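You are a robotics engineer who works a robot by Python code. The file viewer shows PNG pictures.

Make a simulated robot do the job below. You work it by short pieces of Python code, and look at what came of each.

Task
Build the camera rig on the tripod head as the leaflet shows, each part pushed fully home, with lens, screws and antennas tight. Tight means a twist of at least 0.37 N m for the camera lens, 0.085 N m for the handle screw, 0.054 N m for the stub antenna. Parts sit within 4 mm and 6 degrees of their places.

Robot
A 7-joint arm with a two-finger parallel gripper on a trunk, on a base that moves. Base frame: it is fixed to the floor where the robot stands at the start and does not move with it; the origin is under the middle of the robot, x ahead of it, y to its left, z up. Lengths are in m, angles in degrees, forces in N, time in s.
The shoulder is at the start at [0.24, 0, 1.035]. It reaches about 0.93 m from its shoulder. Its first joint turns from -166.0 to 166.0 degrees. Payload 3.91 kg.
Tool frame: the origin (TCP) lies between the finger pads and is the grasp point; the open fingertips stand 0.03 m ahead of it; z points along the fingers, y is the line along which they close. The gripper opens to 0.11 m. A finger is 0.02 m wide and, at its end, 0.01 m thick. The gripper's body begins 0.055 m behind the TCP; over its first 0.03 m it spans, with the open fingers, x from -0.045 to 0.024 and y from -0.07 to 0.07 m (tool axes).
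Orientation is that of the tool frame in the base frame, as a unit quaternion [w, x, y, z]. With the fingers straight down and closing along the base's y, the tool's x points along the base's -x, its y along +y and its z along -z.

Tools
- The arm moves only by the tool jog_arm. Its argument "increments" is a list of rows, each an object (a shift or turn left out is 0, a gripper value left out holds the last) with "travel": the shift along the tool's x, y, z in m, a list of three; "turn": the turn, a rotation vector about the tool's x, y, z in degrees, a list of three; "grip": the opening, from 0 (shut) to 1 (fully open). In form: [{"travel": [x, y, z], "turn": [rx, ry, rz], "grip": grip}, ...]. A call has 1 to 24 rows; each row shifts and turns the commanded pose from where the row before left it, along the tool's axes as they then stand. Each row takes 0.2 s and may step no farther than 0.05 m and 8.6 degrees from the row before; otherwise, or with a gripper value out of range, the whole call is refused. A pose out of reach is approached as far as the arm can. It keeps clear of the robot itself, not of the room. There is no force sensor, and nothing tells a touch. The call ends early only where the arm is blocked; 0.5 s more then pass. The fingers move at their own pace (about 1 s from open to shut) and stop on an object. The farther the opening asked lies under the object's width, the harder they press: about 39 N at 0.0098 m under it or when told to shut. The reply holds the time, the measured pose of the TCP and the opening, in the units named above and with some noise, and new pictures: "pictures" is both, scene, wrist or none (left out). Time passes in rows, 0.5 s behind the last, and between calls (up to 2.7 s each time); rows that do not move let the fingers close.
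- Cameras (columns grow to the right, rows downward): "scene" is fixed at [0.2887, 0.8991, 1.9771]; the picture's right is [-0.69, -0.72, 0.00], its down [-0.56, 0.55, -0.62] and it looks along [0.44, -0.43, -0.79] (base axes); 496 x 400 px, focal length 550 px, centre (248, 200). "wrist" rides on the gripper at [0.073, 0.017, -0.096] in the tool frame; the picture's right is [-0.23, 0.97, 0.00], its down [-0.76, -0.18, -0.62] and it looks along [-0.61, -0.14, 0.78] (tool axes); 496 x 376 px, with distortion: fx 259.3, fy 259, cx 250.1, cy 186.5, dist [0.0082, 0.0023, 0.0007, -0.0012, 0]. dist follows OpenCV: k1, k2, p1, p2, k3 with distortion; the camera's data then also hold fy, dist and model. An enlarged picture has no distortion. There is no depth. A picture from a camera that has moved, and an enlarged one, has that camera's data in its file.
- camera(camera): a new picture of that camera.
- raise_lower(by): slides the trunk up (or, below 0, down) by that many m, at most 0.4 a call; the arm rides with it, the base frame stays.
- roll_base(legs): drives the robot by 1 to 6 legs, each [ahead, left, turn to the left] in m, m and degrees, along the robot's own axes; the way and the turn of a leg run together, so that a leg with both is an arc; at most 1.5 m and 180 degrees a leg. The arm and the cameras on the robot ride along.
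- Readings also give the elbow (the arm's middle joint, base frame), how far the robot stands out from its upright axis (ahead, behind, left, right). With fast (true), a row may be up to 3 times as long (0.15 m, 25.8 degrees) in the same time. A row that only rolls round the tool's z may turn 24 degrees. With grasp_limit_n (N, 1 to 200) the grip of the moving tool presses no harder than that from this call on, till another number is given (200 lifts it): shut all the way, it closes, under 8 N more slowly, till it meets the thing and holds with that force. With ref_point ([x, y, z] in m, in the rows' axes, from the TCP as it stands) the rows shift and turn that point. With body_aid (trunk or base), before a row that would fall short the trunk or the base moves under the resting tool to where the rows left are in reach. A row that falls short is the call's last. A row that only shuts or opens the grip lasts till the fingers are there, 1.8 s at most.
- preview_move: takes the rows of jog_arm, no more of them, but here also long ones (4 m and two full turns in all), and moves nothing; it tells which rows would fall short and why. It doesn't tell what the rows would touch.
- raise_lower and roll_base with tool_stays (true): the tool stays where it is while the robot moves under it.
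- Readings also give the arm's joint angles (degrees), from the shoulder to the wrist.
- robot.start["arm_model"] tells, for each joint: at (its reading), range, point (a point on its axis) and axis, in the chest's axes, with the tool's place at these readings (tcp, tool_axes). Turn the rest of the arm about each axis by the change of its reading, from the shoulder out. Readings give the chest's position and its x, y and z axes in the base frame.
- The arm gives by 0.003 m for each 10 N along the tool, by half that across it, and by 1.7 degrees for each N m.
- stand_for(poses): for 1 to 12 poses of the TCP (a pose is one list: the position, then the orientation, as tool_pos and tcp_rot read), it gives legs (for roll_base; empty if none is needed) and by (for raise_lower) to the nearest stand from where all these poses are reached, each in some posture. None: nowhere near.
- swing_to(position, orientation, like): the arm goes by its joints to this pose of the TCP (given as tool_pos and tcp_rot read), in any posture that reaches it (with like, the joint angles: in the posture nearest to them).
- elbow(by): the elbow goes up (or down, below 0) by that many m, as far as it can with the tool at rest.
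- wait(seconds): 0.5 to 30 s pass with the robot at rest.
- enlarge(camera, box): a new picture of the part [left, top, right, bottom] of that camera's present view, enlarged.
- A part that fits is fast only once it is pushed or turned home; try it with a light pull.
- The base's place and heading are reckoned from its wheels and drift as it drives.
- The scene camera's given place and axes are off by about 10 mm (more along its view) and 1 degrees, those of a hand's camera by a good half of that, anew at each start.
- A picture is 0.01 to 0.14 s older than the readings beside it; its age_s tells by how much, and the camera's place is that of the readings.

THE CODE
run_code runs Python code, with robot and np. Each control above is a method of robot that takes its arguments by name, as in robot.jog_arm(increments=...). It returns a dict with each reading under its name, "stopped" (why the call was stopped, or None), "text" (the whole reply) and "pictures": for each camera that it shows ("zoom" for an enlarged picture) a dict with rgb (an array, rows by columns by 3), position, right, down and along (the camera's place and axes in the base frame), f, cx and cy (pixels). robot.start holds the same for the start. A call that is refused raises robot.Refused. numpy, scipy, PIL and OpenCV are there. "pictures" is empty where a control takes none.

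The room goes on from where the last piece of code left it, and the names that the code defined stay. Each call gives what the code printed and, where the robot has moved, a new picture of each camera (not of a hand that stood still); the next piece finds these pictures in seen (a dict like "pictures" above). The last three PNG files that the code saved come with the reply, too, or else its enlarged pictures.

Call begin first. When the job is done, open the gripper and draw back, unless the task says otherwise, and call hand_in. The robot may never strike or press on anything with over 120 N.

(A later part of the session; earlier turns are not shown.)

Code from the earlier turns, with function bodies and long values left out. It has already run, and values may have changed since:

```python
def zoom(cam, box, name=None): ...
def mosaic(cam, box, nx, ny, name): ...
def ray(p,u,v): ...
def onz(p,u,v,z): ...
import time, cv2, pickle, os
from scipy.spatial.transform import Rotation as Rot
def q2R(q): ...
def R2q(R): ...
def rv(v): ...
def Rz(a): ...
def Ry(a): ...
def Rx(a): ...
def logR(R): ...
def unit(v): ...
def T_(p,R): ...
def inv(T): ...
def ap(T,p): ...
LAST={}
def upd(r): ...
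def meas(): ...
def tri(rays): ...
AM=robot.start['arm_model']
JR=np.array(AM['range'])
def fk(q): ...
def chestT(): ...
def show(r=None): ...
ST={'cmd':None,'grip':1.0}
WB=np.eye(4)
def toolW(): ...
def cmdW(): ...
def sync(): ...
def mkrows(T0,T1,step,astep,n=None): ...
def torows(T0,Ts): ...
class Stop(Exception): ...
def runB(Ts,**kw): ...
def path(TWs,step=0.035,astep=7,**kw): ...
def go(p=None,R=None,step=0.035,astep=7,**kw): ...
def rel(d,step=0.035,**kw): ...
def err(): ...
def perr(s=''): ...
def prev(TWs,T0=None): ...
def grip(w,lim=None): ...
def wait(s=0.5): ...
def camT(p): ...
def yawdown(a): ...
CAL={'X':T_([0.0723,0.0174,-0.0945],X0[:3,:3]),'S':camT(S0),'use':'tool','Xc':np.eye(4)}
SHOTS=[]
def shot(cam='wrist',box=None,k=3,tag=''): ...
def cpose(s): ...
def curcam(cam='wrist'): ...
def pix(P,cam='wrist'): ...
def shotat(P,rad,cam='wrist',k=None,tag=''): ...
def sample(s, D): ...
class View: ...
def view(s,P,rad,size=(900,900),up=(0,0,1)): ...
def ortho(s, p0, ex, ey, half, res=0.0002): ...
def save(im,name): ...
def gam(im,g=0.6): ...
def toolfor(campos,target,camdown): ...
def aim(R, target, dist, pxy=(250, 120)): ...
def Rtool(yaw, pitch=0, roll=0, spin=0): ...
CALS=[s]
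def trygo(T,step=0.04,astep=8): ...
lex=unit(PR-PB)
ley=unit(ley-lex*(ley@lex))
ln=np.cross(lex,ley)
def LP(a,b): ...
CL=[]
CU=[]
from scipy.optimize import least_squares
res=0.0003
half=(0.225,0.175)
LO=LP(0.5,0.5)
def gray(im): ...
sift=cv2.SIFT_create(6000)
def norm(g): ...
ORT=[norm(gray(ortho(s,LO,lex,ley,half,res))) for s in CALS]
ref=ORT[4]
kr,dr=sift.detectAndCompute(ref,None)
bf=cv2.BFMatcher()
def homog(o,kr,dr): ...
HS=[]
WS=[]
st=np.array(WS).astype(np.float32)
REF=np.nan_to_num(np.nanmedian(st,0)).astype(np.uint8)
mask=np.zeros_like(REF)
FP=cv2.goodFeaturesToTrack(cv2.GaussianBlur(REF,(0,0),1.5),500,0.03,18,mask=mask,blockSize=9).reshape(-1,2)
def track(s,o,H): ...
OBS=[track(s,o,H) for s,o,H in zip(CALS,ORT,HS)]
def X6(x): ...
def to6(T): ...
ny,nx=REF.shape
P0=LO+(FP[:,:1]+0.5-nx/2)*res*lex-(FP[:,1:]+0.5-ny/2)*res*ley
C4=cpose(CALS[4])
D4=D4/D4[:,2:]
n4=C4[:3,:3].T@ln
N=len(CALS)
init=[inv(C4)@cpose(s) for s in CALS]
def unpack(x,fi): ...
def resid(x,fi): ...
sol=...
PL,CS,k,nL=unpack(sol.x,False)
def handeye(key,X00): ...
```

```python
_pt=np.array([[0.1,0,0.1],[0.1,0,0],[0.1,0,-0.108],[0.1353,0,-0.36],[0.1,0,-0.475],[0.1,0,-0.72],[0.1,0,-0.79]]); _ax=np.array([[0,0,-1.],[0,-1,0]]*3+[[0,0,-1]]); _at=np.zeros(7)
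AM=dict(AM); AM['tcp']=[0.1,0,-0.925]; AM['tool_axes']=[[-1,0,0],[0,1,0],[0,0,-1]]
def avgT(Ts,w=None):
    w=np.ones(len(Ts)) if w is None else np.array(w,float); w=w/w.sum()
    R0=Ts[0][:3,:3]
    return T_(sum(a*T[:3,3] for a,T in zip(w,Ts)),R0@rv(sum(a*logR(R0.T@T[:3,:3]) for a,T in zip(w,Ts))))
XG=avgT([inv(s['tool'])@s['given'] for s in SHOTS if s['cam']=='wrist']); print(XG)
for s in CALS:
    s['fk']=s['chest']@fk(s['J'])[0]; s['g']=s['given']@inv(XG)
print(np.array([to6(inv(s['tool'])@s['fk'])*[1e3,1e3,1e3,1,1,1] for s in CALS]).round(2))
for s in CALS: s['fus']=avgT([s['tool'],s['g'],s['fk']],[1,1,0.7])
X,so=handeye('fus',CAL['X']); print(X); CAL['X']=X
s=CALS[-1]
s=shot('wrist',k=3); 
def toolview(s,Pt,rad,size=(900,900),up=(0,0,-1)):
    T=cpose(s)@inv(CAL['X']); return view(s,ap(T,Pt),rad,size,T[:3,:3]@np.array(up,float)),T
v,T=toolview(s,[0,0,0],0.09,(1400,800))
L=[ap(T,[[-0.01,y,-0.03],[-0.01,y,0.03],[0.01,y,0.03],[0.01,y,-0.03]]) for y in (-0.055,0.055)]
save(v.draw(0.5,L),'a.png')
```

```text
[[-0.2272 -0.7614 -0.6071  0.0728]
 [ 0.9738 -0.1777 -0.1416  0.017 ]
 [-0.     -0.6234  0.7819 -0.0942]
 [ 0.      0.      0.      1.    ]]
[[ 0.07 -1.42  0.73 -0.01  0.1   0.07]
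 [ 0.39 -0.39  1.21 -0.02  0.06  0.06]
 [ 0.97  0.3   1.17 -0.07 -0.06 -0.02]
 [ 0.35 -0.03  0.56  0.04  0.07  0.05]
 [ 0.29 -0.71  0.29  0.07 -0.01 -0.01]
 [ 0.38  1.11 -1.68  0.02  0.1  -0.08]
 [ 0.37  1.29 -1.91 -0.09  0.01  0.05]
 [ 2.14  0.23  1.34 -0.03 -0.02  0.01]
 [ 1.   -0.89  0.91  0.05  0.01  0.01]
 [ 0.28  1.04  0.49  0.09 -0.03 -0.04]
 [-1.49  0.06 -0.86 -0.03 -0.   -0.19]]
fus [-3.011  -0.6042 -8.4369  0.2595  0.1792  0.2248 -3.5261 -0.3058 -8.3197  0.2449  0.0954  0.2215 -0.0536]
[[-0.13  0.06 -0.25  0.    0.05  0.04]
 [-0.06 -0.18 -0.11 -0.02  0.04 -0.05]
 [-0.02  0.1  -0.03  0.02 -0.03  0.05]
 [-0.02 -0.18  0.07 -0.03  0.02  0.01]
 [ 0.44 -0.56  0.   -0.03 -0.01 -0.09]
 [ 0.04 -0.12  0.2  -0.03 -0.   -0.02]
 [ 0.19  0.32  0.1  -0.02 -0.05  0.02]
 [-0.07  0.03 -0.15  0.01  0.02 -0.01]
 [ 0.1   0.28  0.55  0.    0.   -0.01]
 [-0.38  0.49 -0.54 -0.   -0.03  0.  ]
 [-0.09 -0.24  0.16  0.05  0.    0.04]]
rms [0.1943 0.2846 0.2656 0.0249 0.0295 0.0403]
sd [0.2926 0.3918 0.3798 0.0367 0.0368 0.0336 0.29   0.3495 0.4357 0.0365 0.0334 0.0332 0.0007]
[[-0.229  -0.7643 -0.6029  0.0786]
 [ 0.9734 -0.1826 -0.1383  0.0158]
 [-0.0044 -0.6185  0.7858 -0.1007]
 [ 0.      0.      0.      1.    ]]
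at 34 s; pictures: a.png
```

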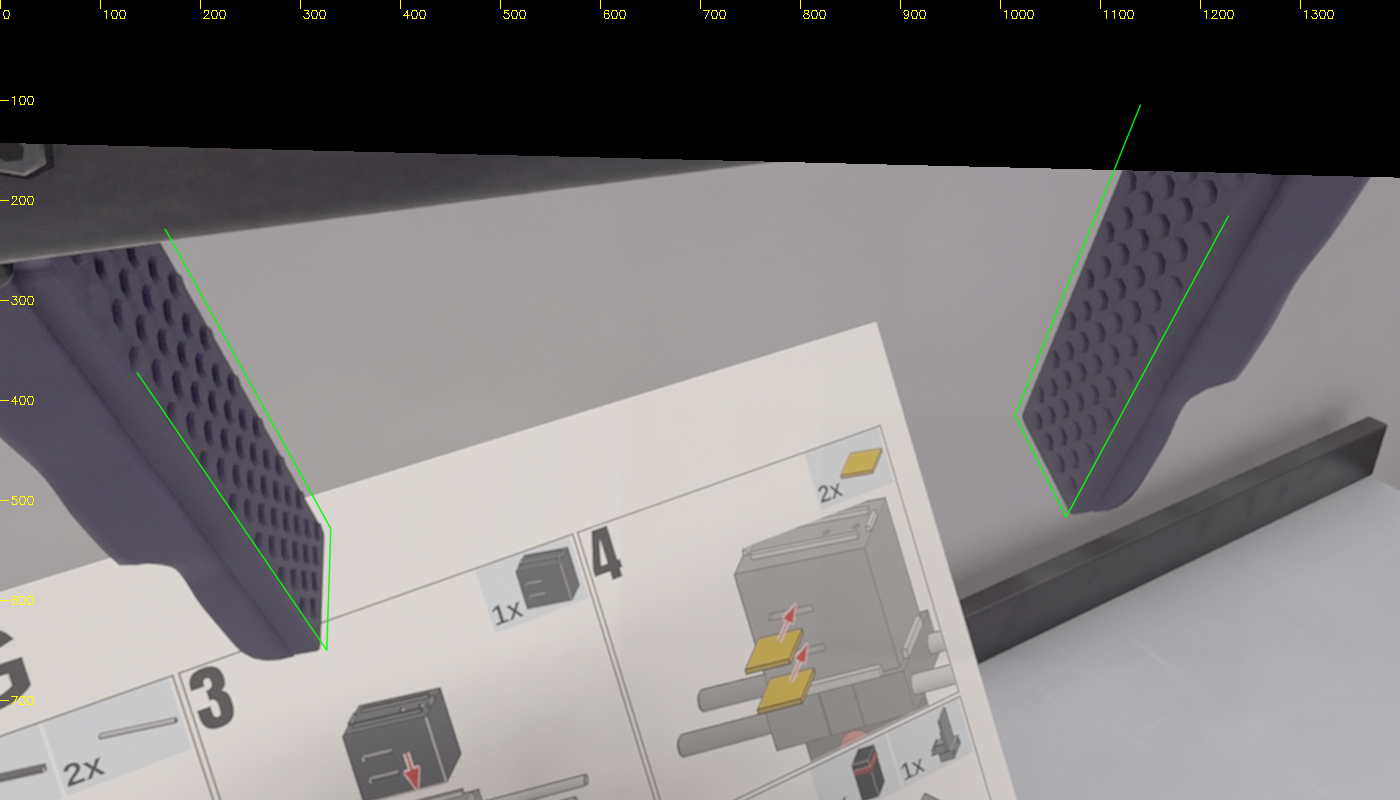

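```python
lib = r'''
def fuse(tool,given,chest,J): return avgT([tool,given@inv(XG),chest@fk(J)[0]],[1,1,0.7])
def upd(r):
    if 'tool_pos' in r:
        LAST.clear(); LAST.update({k:v for k,v in r.items() if k!='pictures'})
        if r.get('pictures') and 'wrist' in r['pictures']: LAST['given']=camT(r['pictures']['wrist'])
    return r
def fusedB():
    if 'given' not in LAST: LAST['given']=camT(robot.camera(camera='wrist')['pictures']['wrist'])
    return fuse(meas(),LAST['given'],chestT(),LAST['joint angles'])
def toolW(): return WB@fusedB()
def stool(s): return s['WB']@fuse(s['tool'],s['given'],s['chest'],s['J'])
def cpose(s):
    if s['cam']=='scene': return CAL['S']
    if 'fix' in s: return s['fix']
    if 'fusB' not in s: s['fusB']=fuse(s['tool'],s['given'],s['chest'],s['J'])
    return s['WB']@s['fusB']@CAL['X']
def jac(q):
    T,p,a=fk(q); return T,np.vstack([np.cross(a,T[:3,3]-p).T,a.T]),p
def ik(Tc,q0,it=60,lim=True):
    q=np.array(q0,float)
    for i in range(it):
        T,J,_=jac(q); e=np.r_[Tc[:3,3]-T[:3,3],np.radians(logR(Tc[:3,:3]@T[:3,:3].T))]
        if np.abs(e).max()<1e-5: break
        dq=np.degrees(J.T@np.linalg.solve(J@J.T+1e-4*np.eye(6),e)); m=np.abs(dq).max()
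        q+=dq*min(1,15/m)
        if lim: q=np.clip(q,JR[:,0],JR[:,1])
    return q,float(np.abs(e).max())
def chestW(): return WB@chestT()
def margin(q): return float(np.min(np.minimum(q-JR[:,0],JR[:,1]-q)))
def postures(TW,n=40,C=None,seed=0):
    C=chestW() if C is None else C; rg=np.random.default_rng(seed); out=[]
    for i in range(n):
        q,e=ik(inv(C)@TW,rg.uniform(JR[:,0]*0.8,JR[:,1]*0.8)*[0.6,0,1,0,1,1,1]+[0,rg.uniform(70,120),0,rg.uniform(40,130),0,0,0])
        if e<1e-4: out.append((q,ap(C,fk(q)[1][3])))
    return out
def simpath(TWs,q=None,T0=None,C=None):
    q=np.array(LAST['joint angles'] if q is None else q,float); T0=cmdW() if T0 is None else T0; C=chestW() if C is None else C; out=[]
    for TW in TWs:
        mm=1e9
        for T in mkrows(T0,TW,0.04,8):
            q,e=ik(inv(C)@T,q,lim=False); mm=min(mm,margin(q) if e<1e-3 else -99)
        out.append((q.round(0),round(mm),ap(C,fk(q)[1][3]).round(2))); T0=TW
    return out
def swing(TW,like=None):
    T=inv(WB)@TW; kw={} if like is None else {'like':[float(x) for x in like]}
    r=upd(robot.swing_to(position=[float(x) for x in T[:3,3]],orientation=R2q(T[:3,:3]),**kw))
    if r['stopped']: print('STOPPED',r['text']); sync(); raise Stop()
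    ST['cmd']=T; return r
def sync(): ST['cmd']=fusedB()
'''
open('lib4.py','w').write(lib); exec(lib)
print(robot.preview_move(increments=[{'travel':[0,0,-0.01]}]))
HC=np.array([1.02,0.06,0.82])
T=aim(Rtool(12,0),HC,0.33,(250,120)); print(T[:3,3])
for q,e in sorted(postures(T),key=lambda x:-x[1][2])[:20]: print(q.round(0),e.round(2),round(margin(q)))
```

```text
{'stopped': None, 'text': 'every row is in reach', 'every row is in reach': '', 'pictures': {}}
[0.9667 0.0626 1.0211]
[  73.  124. -101.  112.  -60.   70. -150.] [ 0.69 -0.14  1.34] 0
[  73.  124. -101.  112.  120.  -70.   30.] [ 0.69 -0.14  1.34] 0
[  73.  124. -101.  112.  -60.   70. -150.] [ 0.69 -0.14  1.34] 0
[-39. 124. 101. 112.  60.  70. 116.] [0.73 0.32 1.34] 0
[-39. 124. 100. 112.  61.  70. 115.] [0.73 0.32 1.33] 0
[  73.  121.  -98.  112.  -63.   73. -149.] [ 0.69 -0.15  1.32] 3
[ 74. 113. -92. 112. 111. -80.  35.] [ 0.7  -0.17  1.28] 11
[-40. 107.  88. 112.  74.  85. 109.] [0.75 0.35 1.25] 17
[-40. 104.  86. 112.  76.  89. 108.] [0.76 0.36 1.23] 20
[ 73.  95. -80. 112.  98. -97.  39.] [ 0.72 -0.19  1.18] 18
[ 73.  94. -80. 112.  98. -98.  39.] [ 0.72 -0.19  1.17] 17
[  73.   92.  -78.  112.  -84.  100. -141.] [ 0.72 -0.19  1.16] 15
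[ -39.   91.   78.  112.  -96. -101.  -74.] [0.77 0.36 1.16] 14
[  70.   83.  -72.  112.   90. -109.   40.] [ 0.73 -0.18  1.11] 6
[  69.   81.  -70.  112.  -91.  111. -140.] [ 0.73 -0.18  1.1 ] 4
[-34.  78.  68. 112.  94. 115. 105.] [0.78 0.34 1.08] 0
[ -34.   78.   68.  112.  -86. -115.  -75.] [0.78 0.34 1.08] 0
[-34.  78.  68. 112.  94. 115. 105.] [0.78 0.34 1.08] 0
[-34.  78.  68. 112.  94. 115. 105.] [0.78 0.34 1.08] 0
[ -34.   78.   68.  112.  -86. -115.  -75.] [0.78 0.34 1.08] 0
at 34 s; pictures: scene, wrist
```

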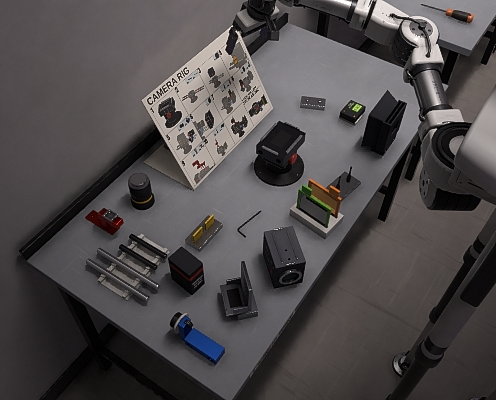

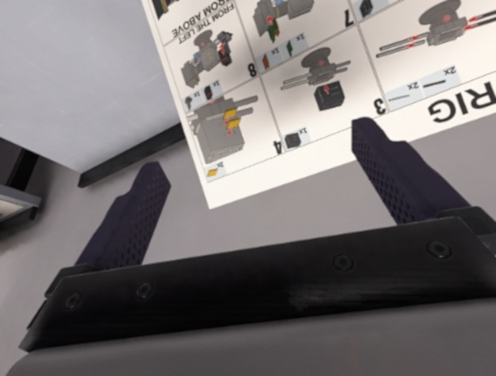

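```python
T1=T_([0.92,0.06,1.13],Rtool(12,25))
path([T1]); perr()
qs=sorted(postures(T1,60),key=lambda x:-margin(x[0]))
q=[x for x in qs if x[0][2]<0 and x[0][5]<0 and x[0][1]>100][0][0]; print(q.round(0))
try:
    swing(T1,q); perr()
except robot.Refused as e: print('refused',e)
```

```text
pos [0.9214 0.0575 1.1274] err mm [ 1.4 -2.5 -2.6] deg [-0.08  0.22  0.  ] w 0.11 J [91, 104, -65, 129, -80, 81, -137]
[ 94. 111. -67. 129. 104. -73.  41.]
 pos [0.9201 0.0593 1.1304] err mm [ 0.1 -0.7  0.4] deg [ 0.16 -0.07 -0.01] w 0.11 J [93, 108, -66, 129, 102, -77, 42]
at 42 s; pictures: scene, wrist
```

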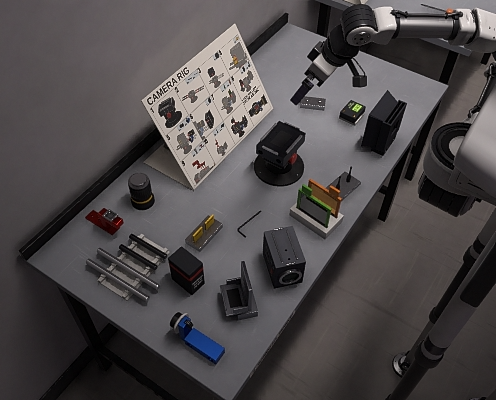

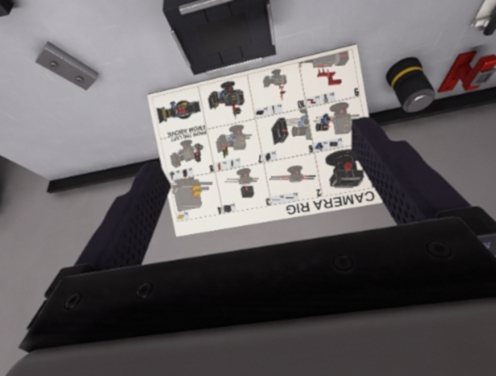

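```python
HV=[]
for yaw,pit,d in [(12,5,0.30),(75,15,0.30),(-55,15,0.30)]:
    T=aim(Rtool(yaw,pit),HC,d,(250,115)); print(T[:3,3],ap(T,CAL['X'][:3,3]),simpath([T]))
    if trygo(T):
        wait(0.8); perr(); s=shotat(HC,0.11,k=5,tag='head'); HV.append(s)
VS=[view(s,HC,0.11,(1100,1100)) for s in HV]
for v,n in zip(VS,'abc'): save(v.draw(0.55),n+'.png')
```

```text
[0.9689 0.0592 0.9921] [0.8805 0.0565 1.0856] [(array([ 76., 105., -90., 115., 100., -80.,  38.]), 16, array([ 0.69, -0.2 ,  1.23]))]
 pos [0.9697 0.0577 0.9938] err mm [ 0.8 -1.4  1.7] deg [0.11 0.01 0.02] w 0.11 J [77, 104, -90, 115, 100, -80, 38]
[ 0.99   -0.014   0.9807] [ 0.9484 -0.1084  1.0577] [(array([ 84.,  92., -85., 105., 103., -83., -43.]), 21, array([ 0.65, -0.23,  1.15]))]
 pos [ 0.9912 -0.0141  0.9813] err mm [ 1.2 -0.1  0.6] deg [0.11 0.16 0.02] w 0.11 J [84, 91, -85, 105, 102, -83, -43]
[0.9826 0.1305 0.9807] [0.937  0.2231 1.0577] [(array([ 60., 104., -94., 115.,  89., -88., 121.]), 20, array([ 0.77, -0.13,  1.23]))]
 pos [0.9838 0.1321 0.9807] err mm [ 1.2  1.5 -0. ] deg [-0.08 -0.05 -0.1 ] w 0.11 J [60, 106, -93, 115, 90, -88, 121]
at 52 s; pictures: scene, wrist, a.png, b.png, c.png
```

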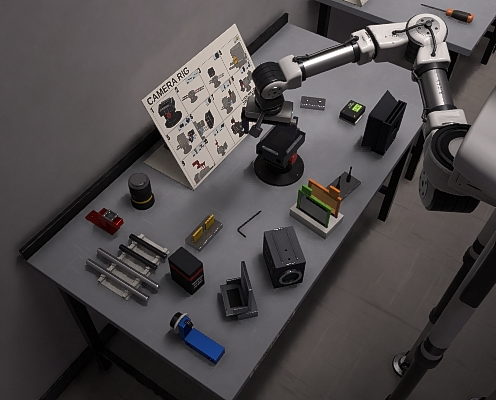

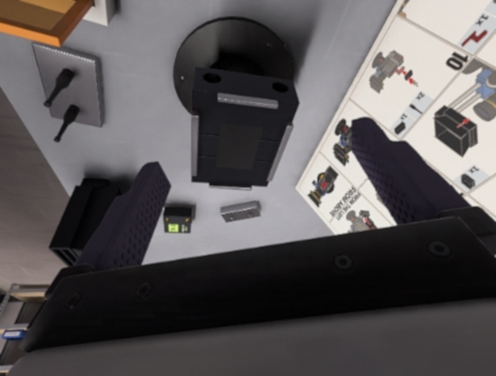

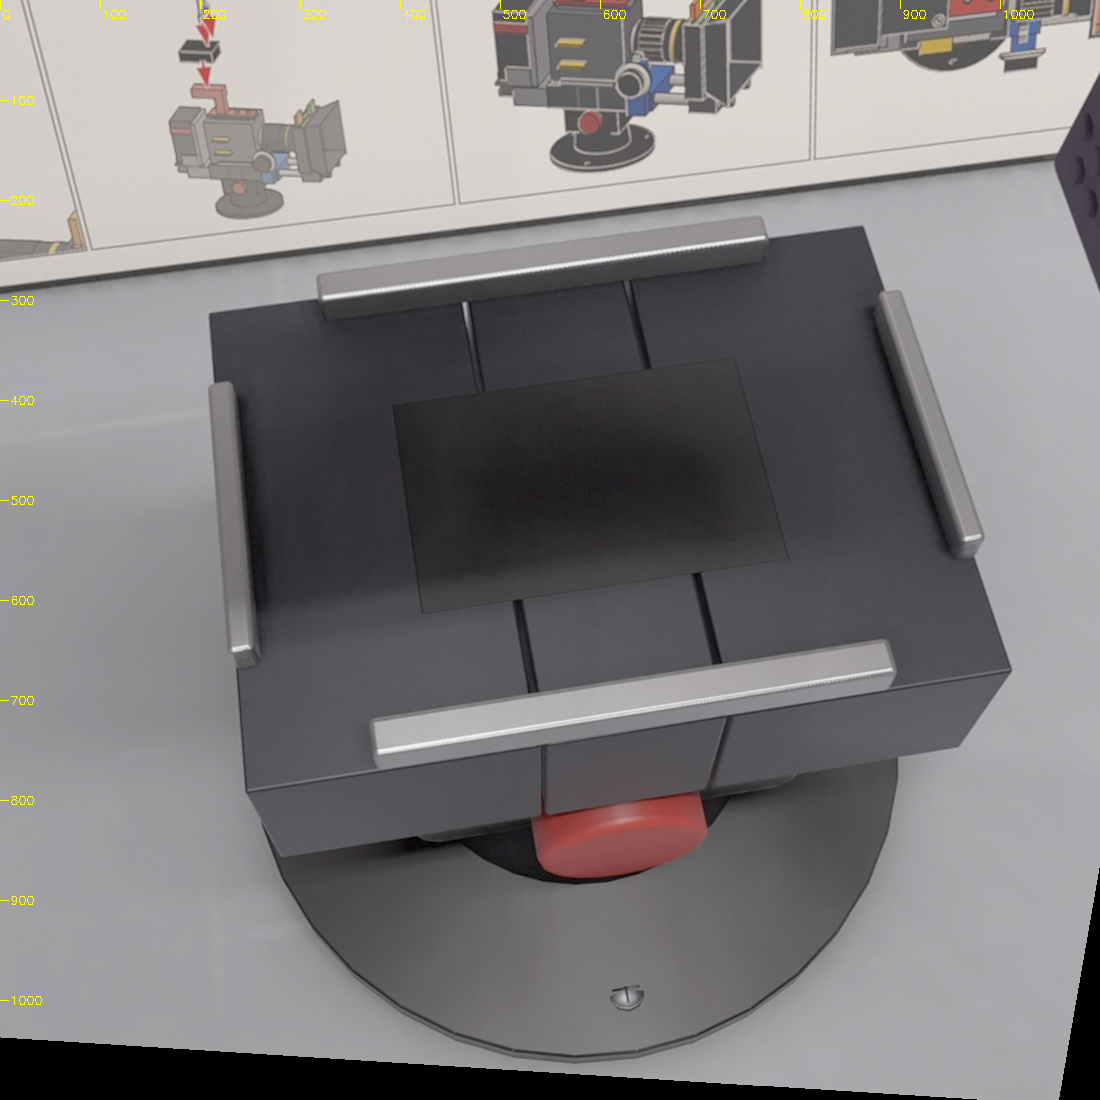

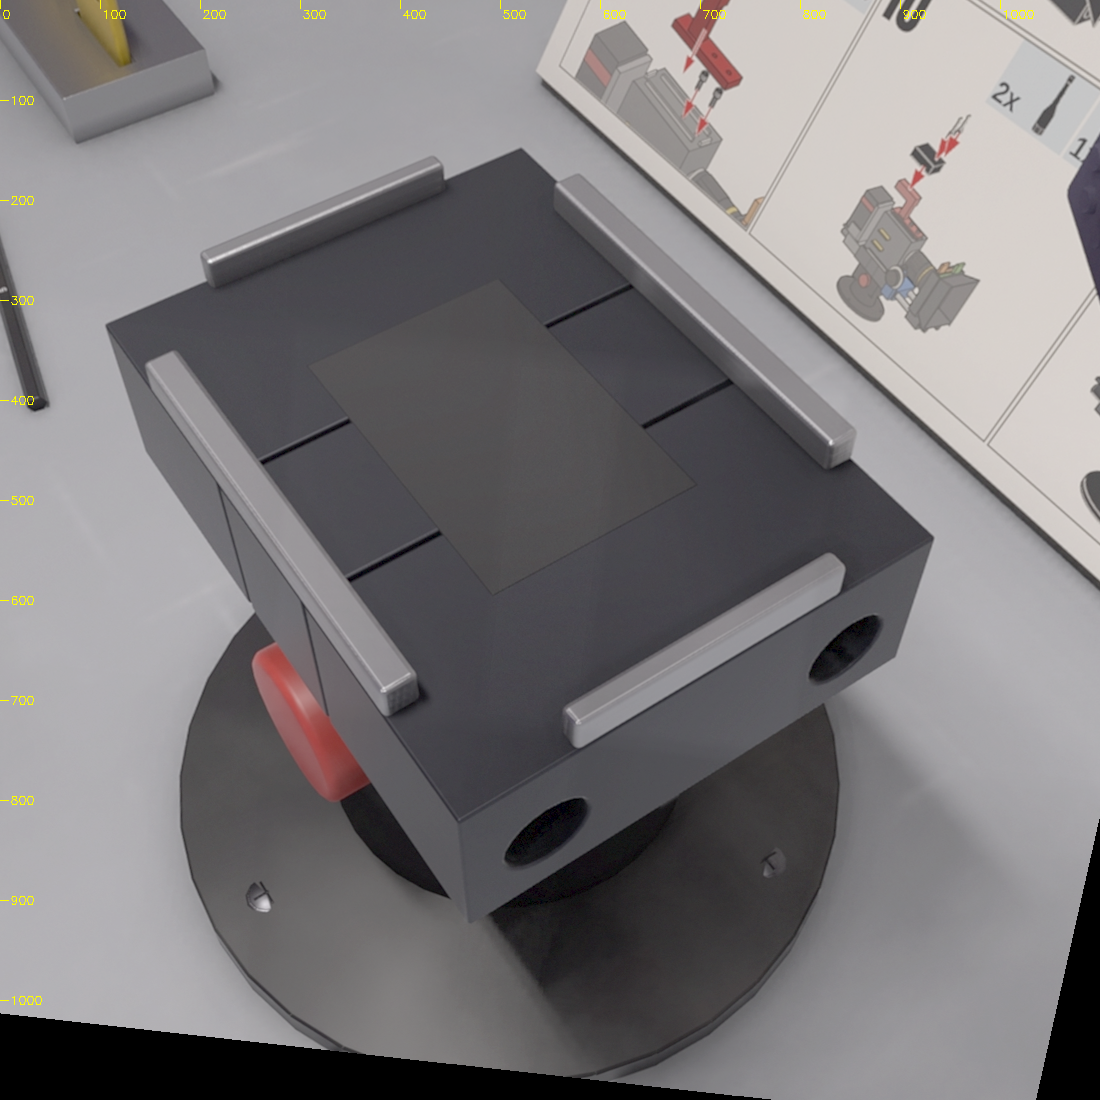

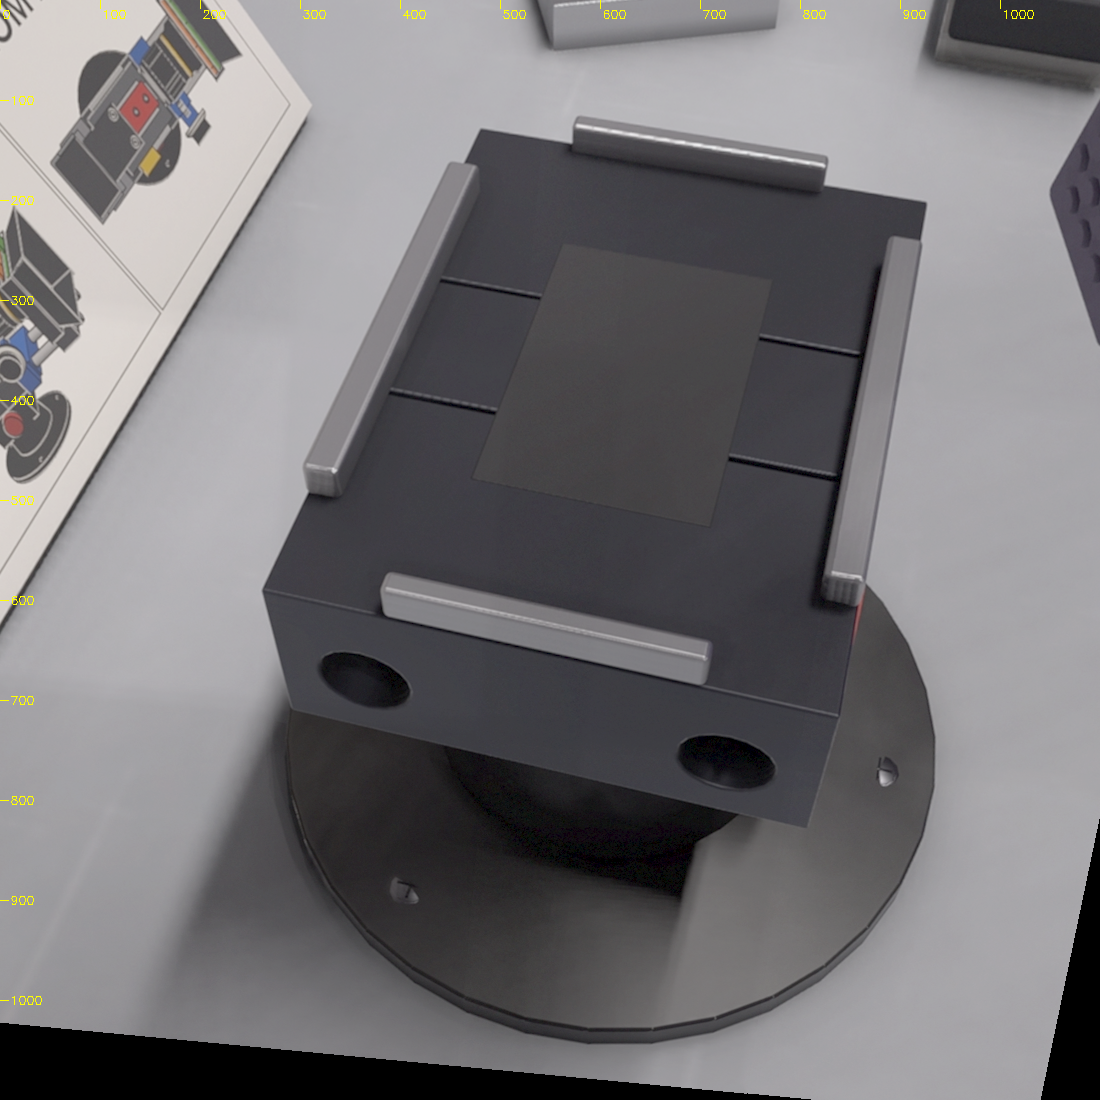

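```python
def tv(VS,*uv):
    x,e=tri([v.ray(*p) for v,p in zip(VS,uv) if p is not None]); return x,np.round(np.array(e)*1000,2)
pts={'NL':[(248,792),(107,325),(838,715)],'NR':[(1011,669),(461,820),(927,203)],'FL':[(209,314),(521,148),(264,590)],'FR':[(864,227),(934,538),(481,129)],
'NLb':[(282,856),(146,450),(807,827)],'NRb':[(959,747),(470,922),None],'screw':[(627,995),(259,896),(886,771)],'pad1':[(393,406),(309,366),(472,479)]}
Q={}
for k,uv in pts.items():
    Q[k],e=tv(VS,*uv); print(k,Q[k],e)
c=(Q['NL']+Q['NR']+Q['FL']+Q['FR'])/4; ey=(Q['NL']-Q['NR']+Q['FL']-Q['FR'])/2; ex=(Q['FL']-Q['NL']+Q['FR']-Q['NR'])/2
print(c,np.linalg.norm(ex),np.linalg.norm(ey),np.degrees(np.arctan2(ex[1],ex[0])),np.degrees(np.arctan2(-ey[0],ey[1])))
print(tri([VS[1].ray(76,142),View(SHOTS[1],np.eye(3),100,(10,10)).ray(5,5)]) if 0 else '')
v1=view(SHOTS[1],[0.95,0.35,0.72],0.45,(1400,900))
```

```text
NL [0.9518 0.1028 0.8692] [0.15 0.12 0.11]
NR [ 0.9757 -0.0139  0.8694] [0.27 0.09 0.29]
FL [1.0392 0.1211 0.8693] [0.24 0.27 0.15]
FR [1.0633 0.0039 0.8693] [0.06 0.22 0.16]
NLb [0.9516 0.1032 0.835 ] [0.15 0.13 0.03]
NRb [ 0.9756 -0.014   0.8351] [0.03 0.03]
screw [0.9451 0.0409 0.7597] [0.31 0.24 0.1 ]
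pad1 [1.0052 0.0864 0.8738] [11.15 24.19 14.15]
[1.0075 0.0535 0.8693] 0.08933816730688386 0.11940506590976588 11.637825348703632 11.595753190249887
at 52 s; pictures: none, as the robot has not moved
```

```python
lib = r'''
from scipy.optimize import least_squares
from scipy.ndimage import map_coordinates
def box(x,y,z,fit=True,T=None): return dict(k='box',lo=np.array([min(x),min(y),min(z)],float),hi=np.array([max(x),max(y),max(z)],float),fit=fit,T=np.eye(4) if T is None else T)
def frameZ(p,a):
    a=unit(a); x=unit(np.cross([0,0,1] if abs(a[2])<0.9 else [0,1,0],a)); return T_(p,np.array([x,np.cross(a,x),a]).T)
def cyl(p0,p1,r,fit=True,r1=None,caps=(1,1)):
    p0=np.array(p0,float); p1=np.array(p1,float); return dict(k='cyl',T=frameZ(p0,p1-p0),L=np.linalg.norm(p1-p0),r=r,r1=r if r1 is None else r1,fit=fit,caps=caps)
def circ(c,a,r,fit=True): return dict(k='circ',T=frameZ(np.array(c,float),a),r=r,fit=fit)
def poly(P,fit=True,close=True):
    P=np.array(P,float); return dict(k='poly',P=np.vstack([P,P[:1]]) if close else P,T=np.eye(4),fit=fit)
def place(prims,T): return [dict(p,T=T@p['T']) for p in prims]
def nofit(prims): return [dict(p,fit=False) for p in prims]
NS=14
_t=(np.arange(NS)+0.5)/NS*0.9+0.05; _a=(np.arange(48)+0.5)/48*2*np.pi
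_ca=np.stack([np.cos(_a),np.sin(_a),0*_a],1); _ta=np.stack([-np.sin(_a),np.cos(_a),0*_a],1)
def edges(prims,o,full=False):
    P=[];D=[];F=[];I=[]
    t=np.linspace(0,1,60) if full else _t
    ca,ta=_ca,_ta
    if full: a=np.linspace(0,2*np.pi,120); ca=np.stack([np.cos(a),np.sin(a),0*a],1); ta=ca
    def add(T,p,d,f): P.append(ap(T,p)); D.append(np.broadcast_to(d,p.shape)@T[:3,:3].T); F.append(np.full(len(p),bool(f))); I.append(np.full(len(p),len(I)))
    def seg(T,a,b,f): add(T,a+t[:,None]*(b-a),unit(b-a+1e-12),f)
    for p in prims:
        T=p['T']
        if p['k']=='box':
            B=[p['lo'],p['hi']]
            for ax in range(3):
                for i in (0,1):
                    for j in (0,1):
                        a=p['lo'].copy(); a[(ax+1)%3]=B[i][(ax+1)%3]; a[(ax+2)%3]=B[j][(ax+2)%3]; b=a.copy(); b[ax]=p['hi'][ax]; seg(T,a,b,p['fit'])
        elif p['k']=='circ': add(T,ca*p['r'],ta,p['fit'])
        elif p['k']=='poly':
            for a,b in zip(p['P'][:-1],p['P'][1:]): seg(T,a,b,p['fit'])
        elif p['k']=='cyl':
            if p['caps'][0]: add(T,ca*p['r'],ta,p['fit'])
            if p['caps'][1]: add(T,ca*p['r1']+[0,0,p['L']],ta,p['fit'])
            c=ap(inv(T),o); d=np.hypot(c[0],c[1]); rr=p['r']+(p['r1']-p['r'])*c[2]/p['L']; ph=np.arctan2(c[1],c[0]); da=np.arccos(np.clip(rr/d,-1,1))
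            for sg in (-1,1):
                e=np.array([np.cos(ph+sg*da),np.sin(ph+sg*da),0]); seg(T,e*p['r'],e*p['r1']+[0,0,p['L']],p['fit'])
    return np.vstack(P),np.vstack(D),np.concatenate(F),np.concatenate(I)
def hidden(P,o,prims,eps=0.00015):
    h=np.zeros(len(P),bool)
    for p in prims:
        if p['k'] not in ('box','cyl'): continue
        Ti=inv(p['T']); a=ap(Ti,o); d=ap(Ti,P)-a; d=np.where(np.abs(d)<1e-12,1e-12,d)
        if p['k']=='box':
            t0=(p['lo']+eps-a)/d; t1=(p['hi']-eps-a)/d; tn=np.minimum(t0,t1).max(1); tf=np.maximum(t0,t1).min(1)
        else:
            r=min(p['r'],p['r1'])-eps; A=d[:,0]**2+d[:,1]**2; B=a[0]*d[:,0]+a[1]*d[:,1]; C=a[0]**2+a[1]**2-r*r; di=B*B-A*C; sq=np.sqrt(np.maximum(di,0))
            t0=(eps-a[2])/d[:,2]; t1=(p['L']-eps-a[2])/d[:,2]
            tn=np.maximum((-B-sq)/A,np.minimum(t0,t1)); tf=np.where(di>0,np.minimum((-B+sq)/A,np.maximum(t0,t1)),-1)
        h|=(tn<tf)&(tn<1)&(tf>0)
    return h
def gripprims(w,m=0.0):
    g=[box((-0.045,0.026),(-0.075,0.075),(-0.085,-0.054),False)]
    for sg in (-1,1):
        g+=[box((-0.0105-m,0.0105+m),(sg*(w/2+0.0003),sg*(w/2+0.0105+m)),(-0.055,0.03+m),False),box((-0.012-m,0.012+m),(sg*(w/2+0.002),sg*(w/2+0.016+m)),(-0.055,0.010+m),False)]
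    return g
def occl(s,m=0.0):
    if s['cam']!='wrist': return []
    return place(gripprims(s['w'],m),cpose(s)@inv(CAL['X']))
def wire(v,prims,occ=(),col=(0,255,0)):
    o=v.T[:3,3]; P,D,F,I=edges(prims,o,True); vis=~hidden(P,o,list(prims)+list(occ)+occl(v.s)); L=[]
    for i in np.unique(I):
        p=P[I==i]; m=vis[I==i]; f=F[I==i][0]
        idx=np.flatnonzero(m)
        for run in np.split(idx,np.flatnonzero(np.diff(idx)>1)+1):
            if len(run)>1: L.append((p[run],col if f else (0,160,255)))
    return L
def vimg(v):
    if not hasattr(v,'g'):
        g=(v.img.astype(np.float32)/255+0.01)**0.45*255; v.g=cv2.GaussianBlur(g,(0,0),1.0)
        v.valid=cv2.erode((v.img.sum(2)>0).astype(np.uint8),np.ones((5,5),np.uint8))
    return v.g
def findedges(v,P,D,R,thr=1.2):
    g=vimg(v); q=v.proj(P); t=v.proj(P+D*1e-4)-q; tl=np.linalg.norm(t,axis=1); t/=tl[:,None]+1e-12; n=np.stack([-t[:,1],t[:,0]],1)
    ks=np.arange(-R-1,R+1.01,0.5); js=np.arange(-3,3.1,1.5)
    S=q[:,None,None,:]+n[:,None,None,:]*ks[None,:,None,None]+t[:,None,None,:]*js[None,None,:,None]-0.5
    S2=S.reshape(len(P),-1,2).astype(np.float32)
    pr=cv2.remap(g,S2[...,0],S2[...,1],cv2.INTER_LINEAR).reshape(len(P),len(ks),len(js),3).mean(2)
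    ok=cv2.remap(v.valid,S2[...,0],S2[...,1],cv2.INTER_NEAREST).min(1)>0
    gr=np.linalg.norm(pr[:,2:]-pr[:,:-2],axis=2)/np.sqrt(3); kk=ks[1:-1]
    pk=np.zeros_like(gr); pk[:,1:-1]=gr[:,1:-1]*((gr[:,1:-1]>=gr[:,:-2])&(gr[:,1:-1]>gr[:,2:]))
    i=np.argmax(np.sqrt(pk)*np.exp(-0.5*(kk/(0.8*R))**2)*(pk>thr),1).clip(1,len(kk)-2); r_=np.arange(len(P))
    a,b,c=gr[r_,i-1],gr[r_,i],gr[r_,i+1]; off=kk[i]+0.5*np.clip(0.5*(a-c)/(a-2*b+c-1e-9),-1,1)
    ok&=pk[r_,i]>thr
    return q+n*off[:,None],n,ok,b
def fit(model,par,free,views,Rs=(14,8,4,3),occ=(),camfree=False,prior=None,verbose=True,thr=1.2):
    # model(par[,view]) -> prims in world; lengths in m, keys starting with 'a' in degrees
    par=dict(par); free=free.split() if isinstance(free,str) else list(free); p00=dict(par)
    sc=np.array([1.0 if k.startswith('a') else 1e-3 for k in free]); nv=len(views); dc=np.zeros((nv,6))
    two=model.__code__.co_argcount>1
    base=[cpose(v.s).copy() for v in views]; had=['fix' in v.s for v in views]
    def setcam(dc):
        if camfree:
            for v,b,d in zip(views,base,dc): v.s['fix']=b@inv(CAL['X'])@X6(d*[1e-3,1e-3,1e-3,1,1,1])@CAL['X']
    for R in Rs:
        data=[]
        for v in views:
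            pr=model(par,v) if two else model(par)
            o=v.T[:3,3]; P,D,F,I=edges(pr,o); idx=np.flatnonzero(F&~hidden(P,o,list(pr)+list(occ))&~hidden(P,o,occl(v.s,0.001)))
            if len(idx)==0: data.append((idx,np.zeros((0,2)),np.zeros((0,2)),np.zeros(0))); continue
            q,n,ok,b=findedges(v,P[idx],D[idx],R,thr); data.append((idx[ok],q[ok],n[ok],np.clip(b[ok]/4,0.4,1)))
        def f(x):
            p=dict(par); p.update({k:par[k]+a*s for k,a,s in zip(free,x,sc)}); out=[]
            d=dc+(x[len(free):].reshape(nv,6) if camfree else 0); setcam(d)
            pr=None if two else model(p)
            for v,(idx,q,n,w) in zip(views,data):
                P=edges(model(p,v) if two else pr,v.T[:3,3])[0][idx]; r=((v.proj(P)-q)*n).sum(1)
                c=max(R/3,1.0); out.append(np.sign(r)*w*c*np.sqrt(np.log1p((r/c)**2))*0.5)
            out.append(np.array([(p[k]-p00[k])/s/((prior or {}).get(k,30)) for k,s in zip(free,sc)]))
            if camfree: out.append((d/[.3,.3,.3,.04,.04,.04]).ravel())
            return np.concatenate(out)
        so=least_squares(f,np.zeros(len(free)+(6*nv if camfree else 0)),diff_step=None,max_nfev=12,x_scale=1.0)
        par.update({k:par[k]+a*s for k,a,s in zip(free,so.x,sc)})
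        if camfree: dc=dc+so.x[len(free):].reshape(nv,6); setcam(dc)
    sd=np.sqrt(np.diag(np.linalg.pinv(so.jac.T@so.jac)))
    if verbose:
        n=sum(len(d[0]) for d in data)
        print('fit n',[len(d[0]) for d in data],'med px %.2f'%(np.median(np.abs(so.fun[:n]))*2),' '.join('%s=%.2f(%.2f)'%(k,par[k]/s,e) for k,s,e in zip(free,sc,sd)))
        if camfree: print(dc.round(2))
    return par
def pose(p): return T_([p['x'],p['y'],p['z']],Rz(p.get('az',0))@Ry(p.get('ay',0))@Rx(p.get('ax',0)))
def unpose(T):
    az,ay,ax=Rot.from_matrix(T[:3,:3]).as_euler('ZYX',degrees=True); return dict(x=T[0,3],y=T[1,3],z=T[2,3],az=az,ay=ay,ax=ax)
def sheet(ims,name,nx=2):
    h=max(i.shape[0] for i in ims); w=max(i.shape[1] for i in ims); ny=(len(ims)+nx-1)//nx; o=np.zeros((ny*h,min(nx,len(ims))*w,3),np.uint8)
    for k,i in enumerate(ims): o[k//nx*h:k//nx*h+i.shape[0],k%nx*w:k%nx*w+i.shape[1]]=i
    save(o,name)
def setWB(Wnew_old):
    global WB
    WB=Wnew_old@WB; CAL['S']=Wnew_old@CAL['S']
    for s in SHOTS:
        s['WB']=Wnew_old@s['WB']
        if 'fix' in s: s['fix']=Wnew_old@s['fix']
'''
open('lib5.py','w').write(lib); exec(lib)
def headm(p):
    w,l,h=p['w']/2,p['l']/2,p['h']
    pr=[box((-w,w),(-l,l),(-h,0))]
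    for sx in (-1,1):
        for sy in (-1,1): pr.append(circ([sx*p['hs']/2,sy*l,-p['hz']],[0,1,0],p['hr']))
        pr.append(box((sx*p['ri'],sx*p['ro']),(-p['rl'],p['rl']),(0,p['rh'])))
        pr.append(box((-p['el'],p['el']),(sx*p['ei'],sx*p['eo']),(0,p['rh'])))
    pr.append(poly([[p['px'],p['py'],0.0002],[-p['px'],p['py'],0.0002],[-p['px'],-p['py'],0.0002],[p['px'],-p['py'],0.0002]]))
    pr.append(cyl([0,0,-p['H']],[0,0,-p['H']+p['dt']],p['dr']))
    pr.append(box((-0.032,0.032),(-0.04,0.04),(-0.075,-h),False)); pr.append(cyl([0,0,-0.11],[0,0,-0.07],0.036,False)); pr.append(cyl([-0.03,0,-0.055],[-0.05,0,-0.055],0.016,False))
    return place(pr,pose(p))
HP=dict(x=1.0075,y=0.0535,z=0.8693,az=11.6,ax=0,ay=0,w=0.09,l=0.12,h=0.0345,hs=0.06,hz=0.017,hr=0.008,ri=0.039,ro=0.045,rl=0.04,rh=0.006,el=0.025,ei=0.056,eo=0.06,px=0.02,py=0.03,H=0.119,dt=0.008,dr=0.075)
sheet([v.draw(0.55,wire(v,headm(HP))) for v in VS[:2]],'a.png')
```

```text
at 52 s; pictures: none, as the robot has not moved
```

View /workdir/runs/start0/a.png

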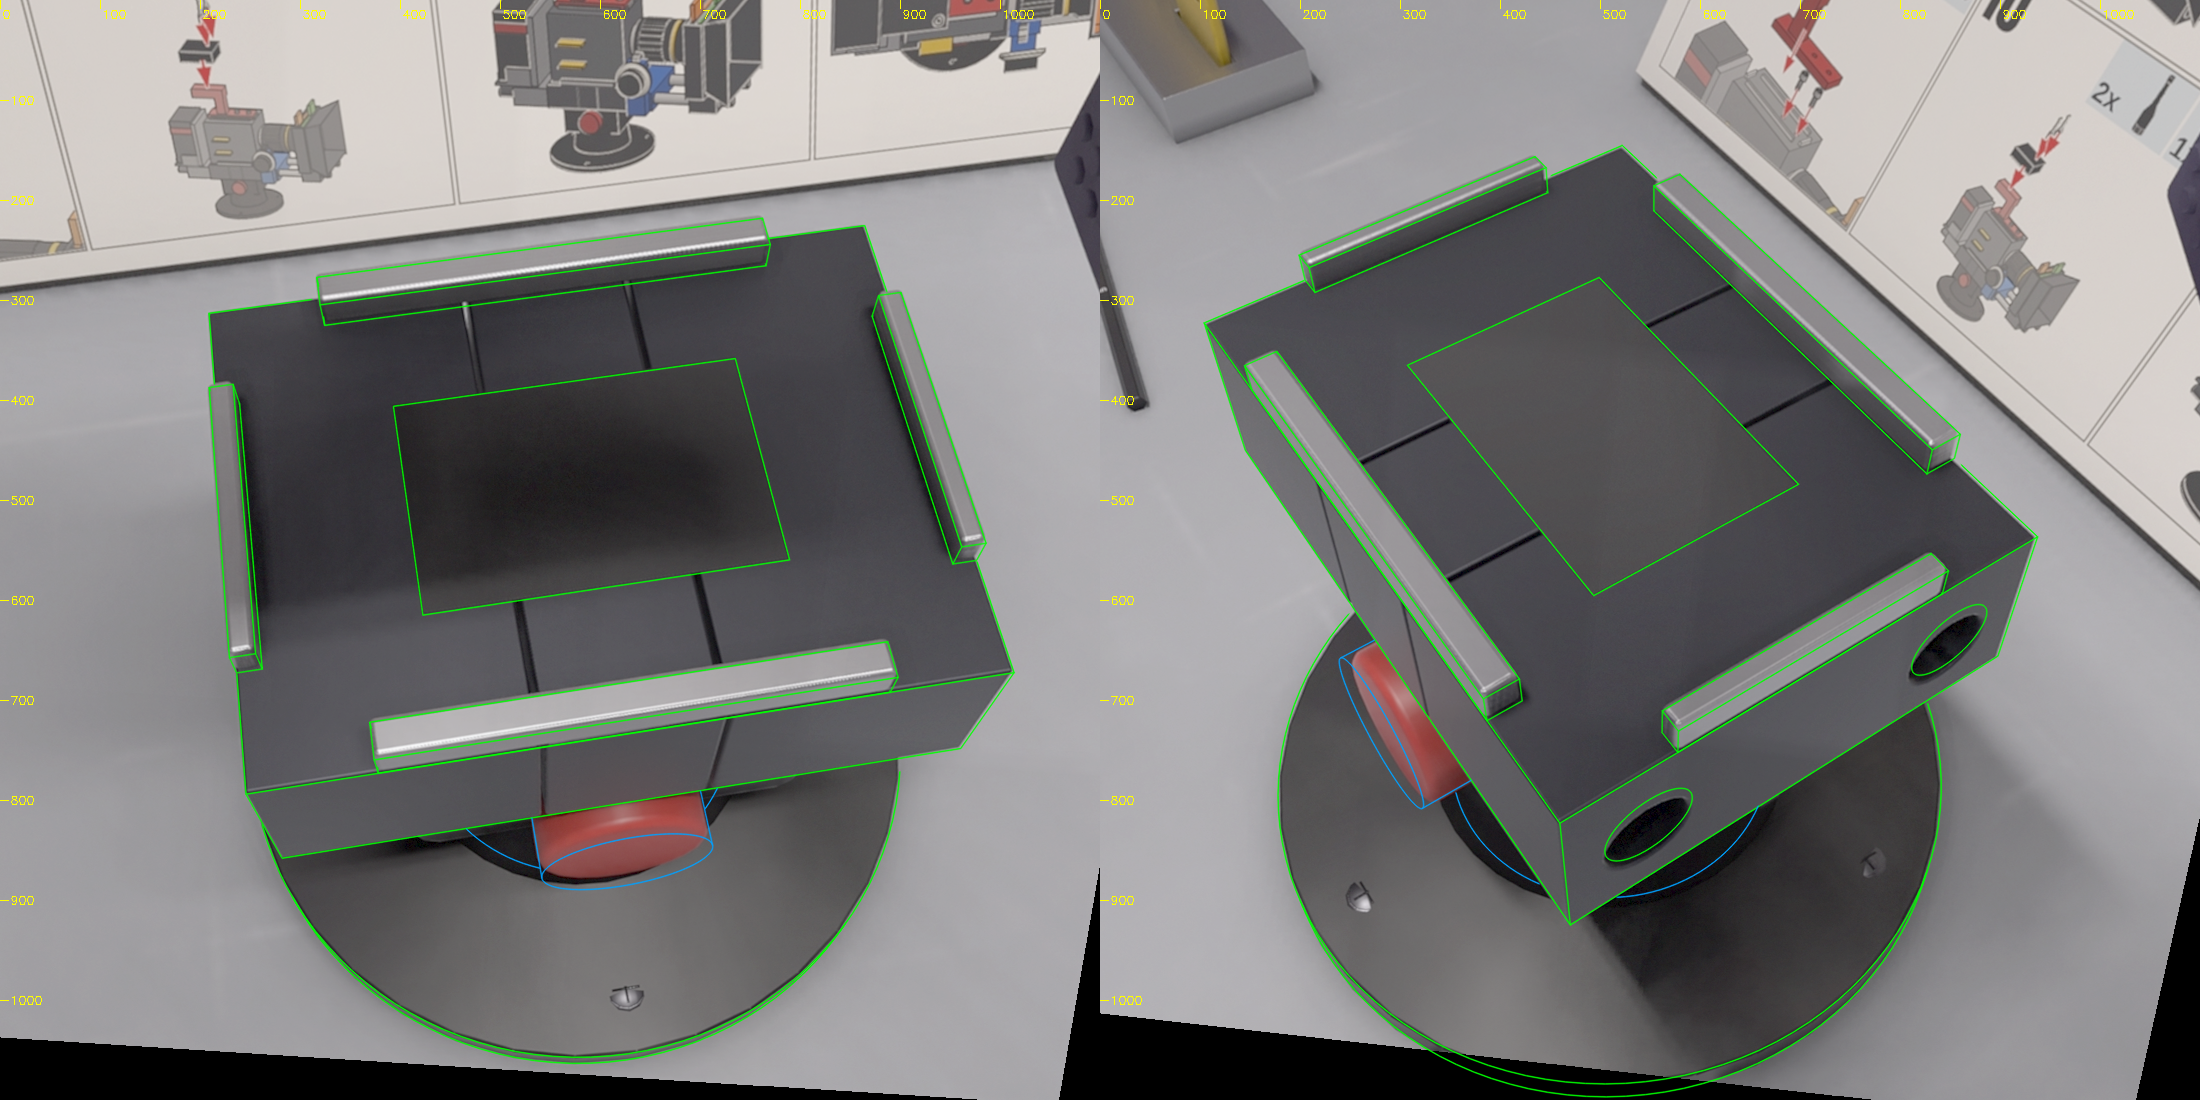

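```python
t0=time.time()
HP['hz']=0.0195
HP=fit(headm,HP,'x y z az w l h hs hz hr H dt dr px py',VS,camfree=True); print(time.time()-t0)
HP2=fit(headm,HP,'ax ay ri ro rl rh el ei eo',VS,Rs=(4,3))
sheet([v.draw(0.55,wire(v,headm(HP)))[450:1000,200:1100] for v in VS[1:]],'a.png')
```

```text
fit n [607, 735, 754] med px 0.56 x=1007.67(0.18) y=53.68(0.18) z=869.75(0.19) az=11.57(0.03) w=90.05(0.09) l=119.93(0.10) h=36.09(0.16) hs=60.26(0.12) hz=20.66(0.14) hr=7.67(0.05) H=120.87(0.42) dt=7.22(0.46) dr=75.09(0.05) px=19.61(0.08) py=30.12(0.06)
[[ 0.27  0.04  0.04 -0.02 -0.01  0.04]
 [ 0.14 -0.25 -0.4  -0.01  0.01 -0.02]
 [ 0.27  0.25  0.23  0.01  0.03 -0.01]]
24.980931043624878
fit n [606, 739, 752] med px 0.50 ax=-0.01(0.02) ay=-0.01(0.02) ri=39.10(0.03) ro=44.97(0.04) rl=39.92(0.03) rh=6.06(0.03) el=24.87(0.02) ei=56.19(0.04) eo=60.02(0.04)
at 52 s; pictures: a.png
```

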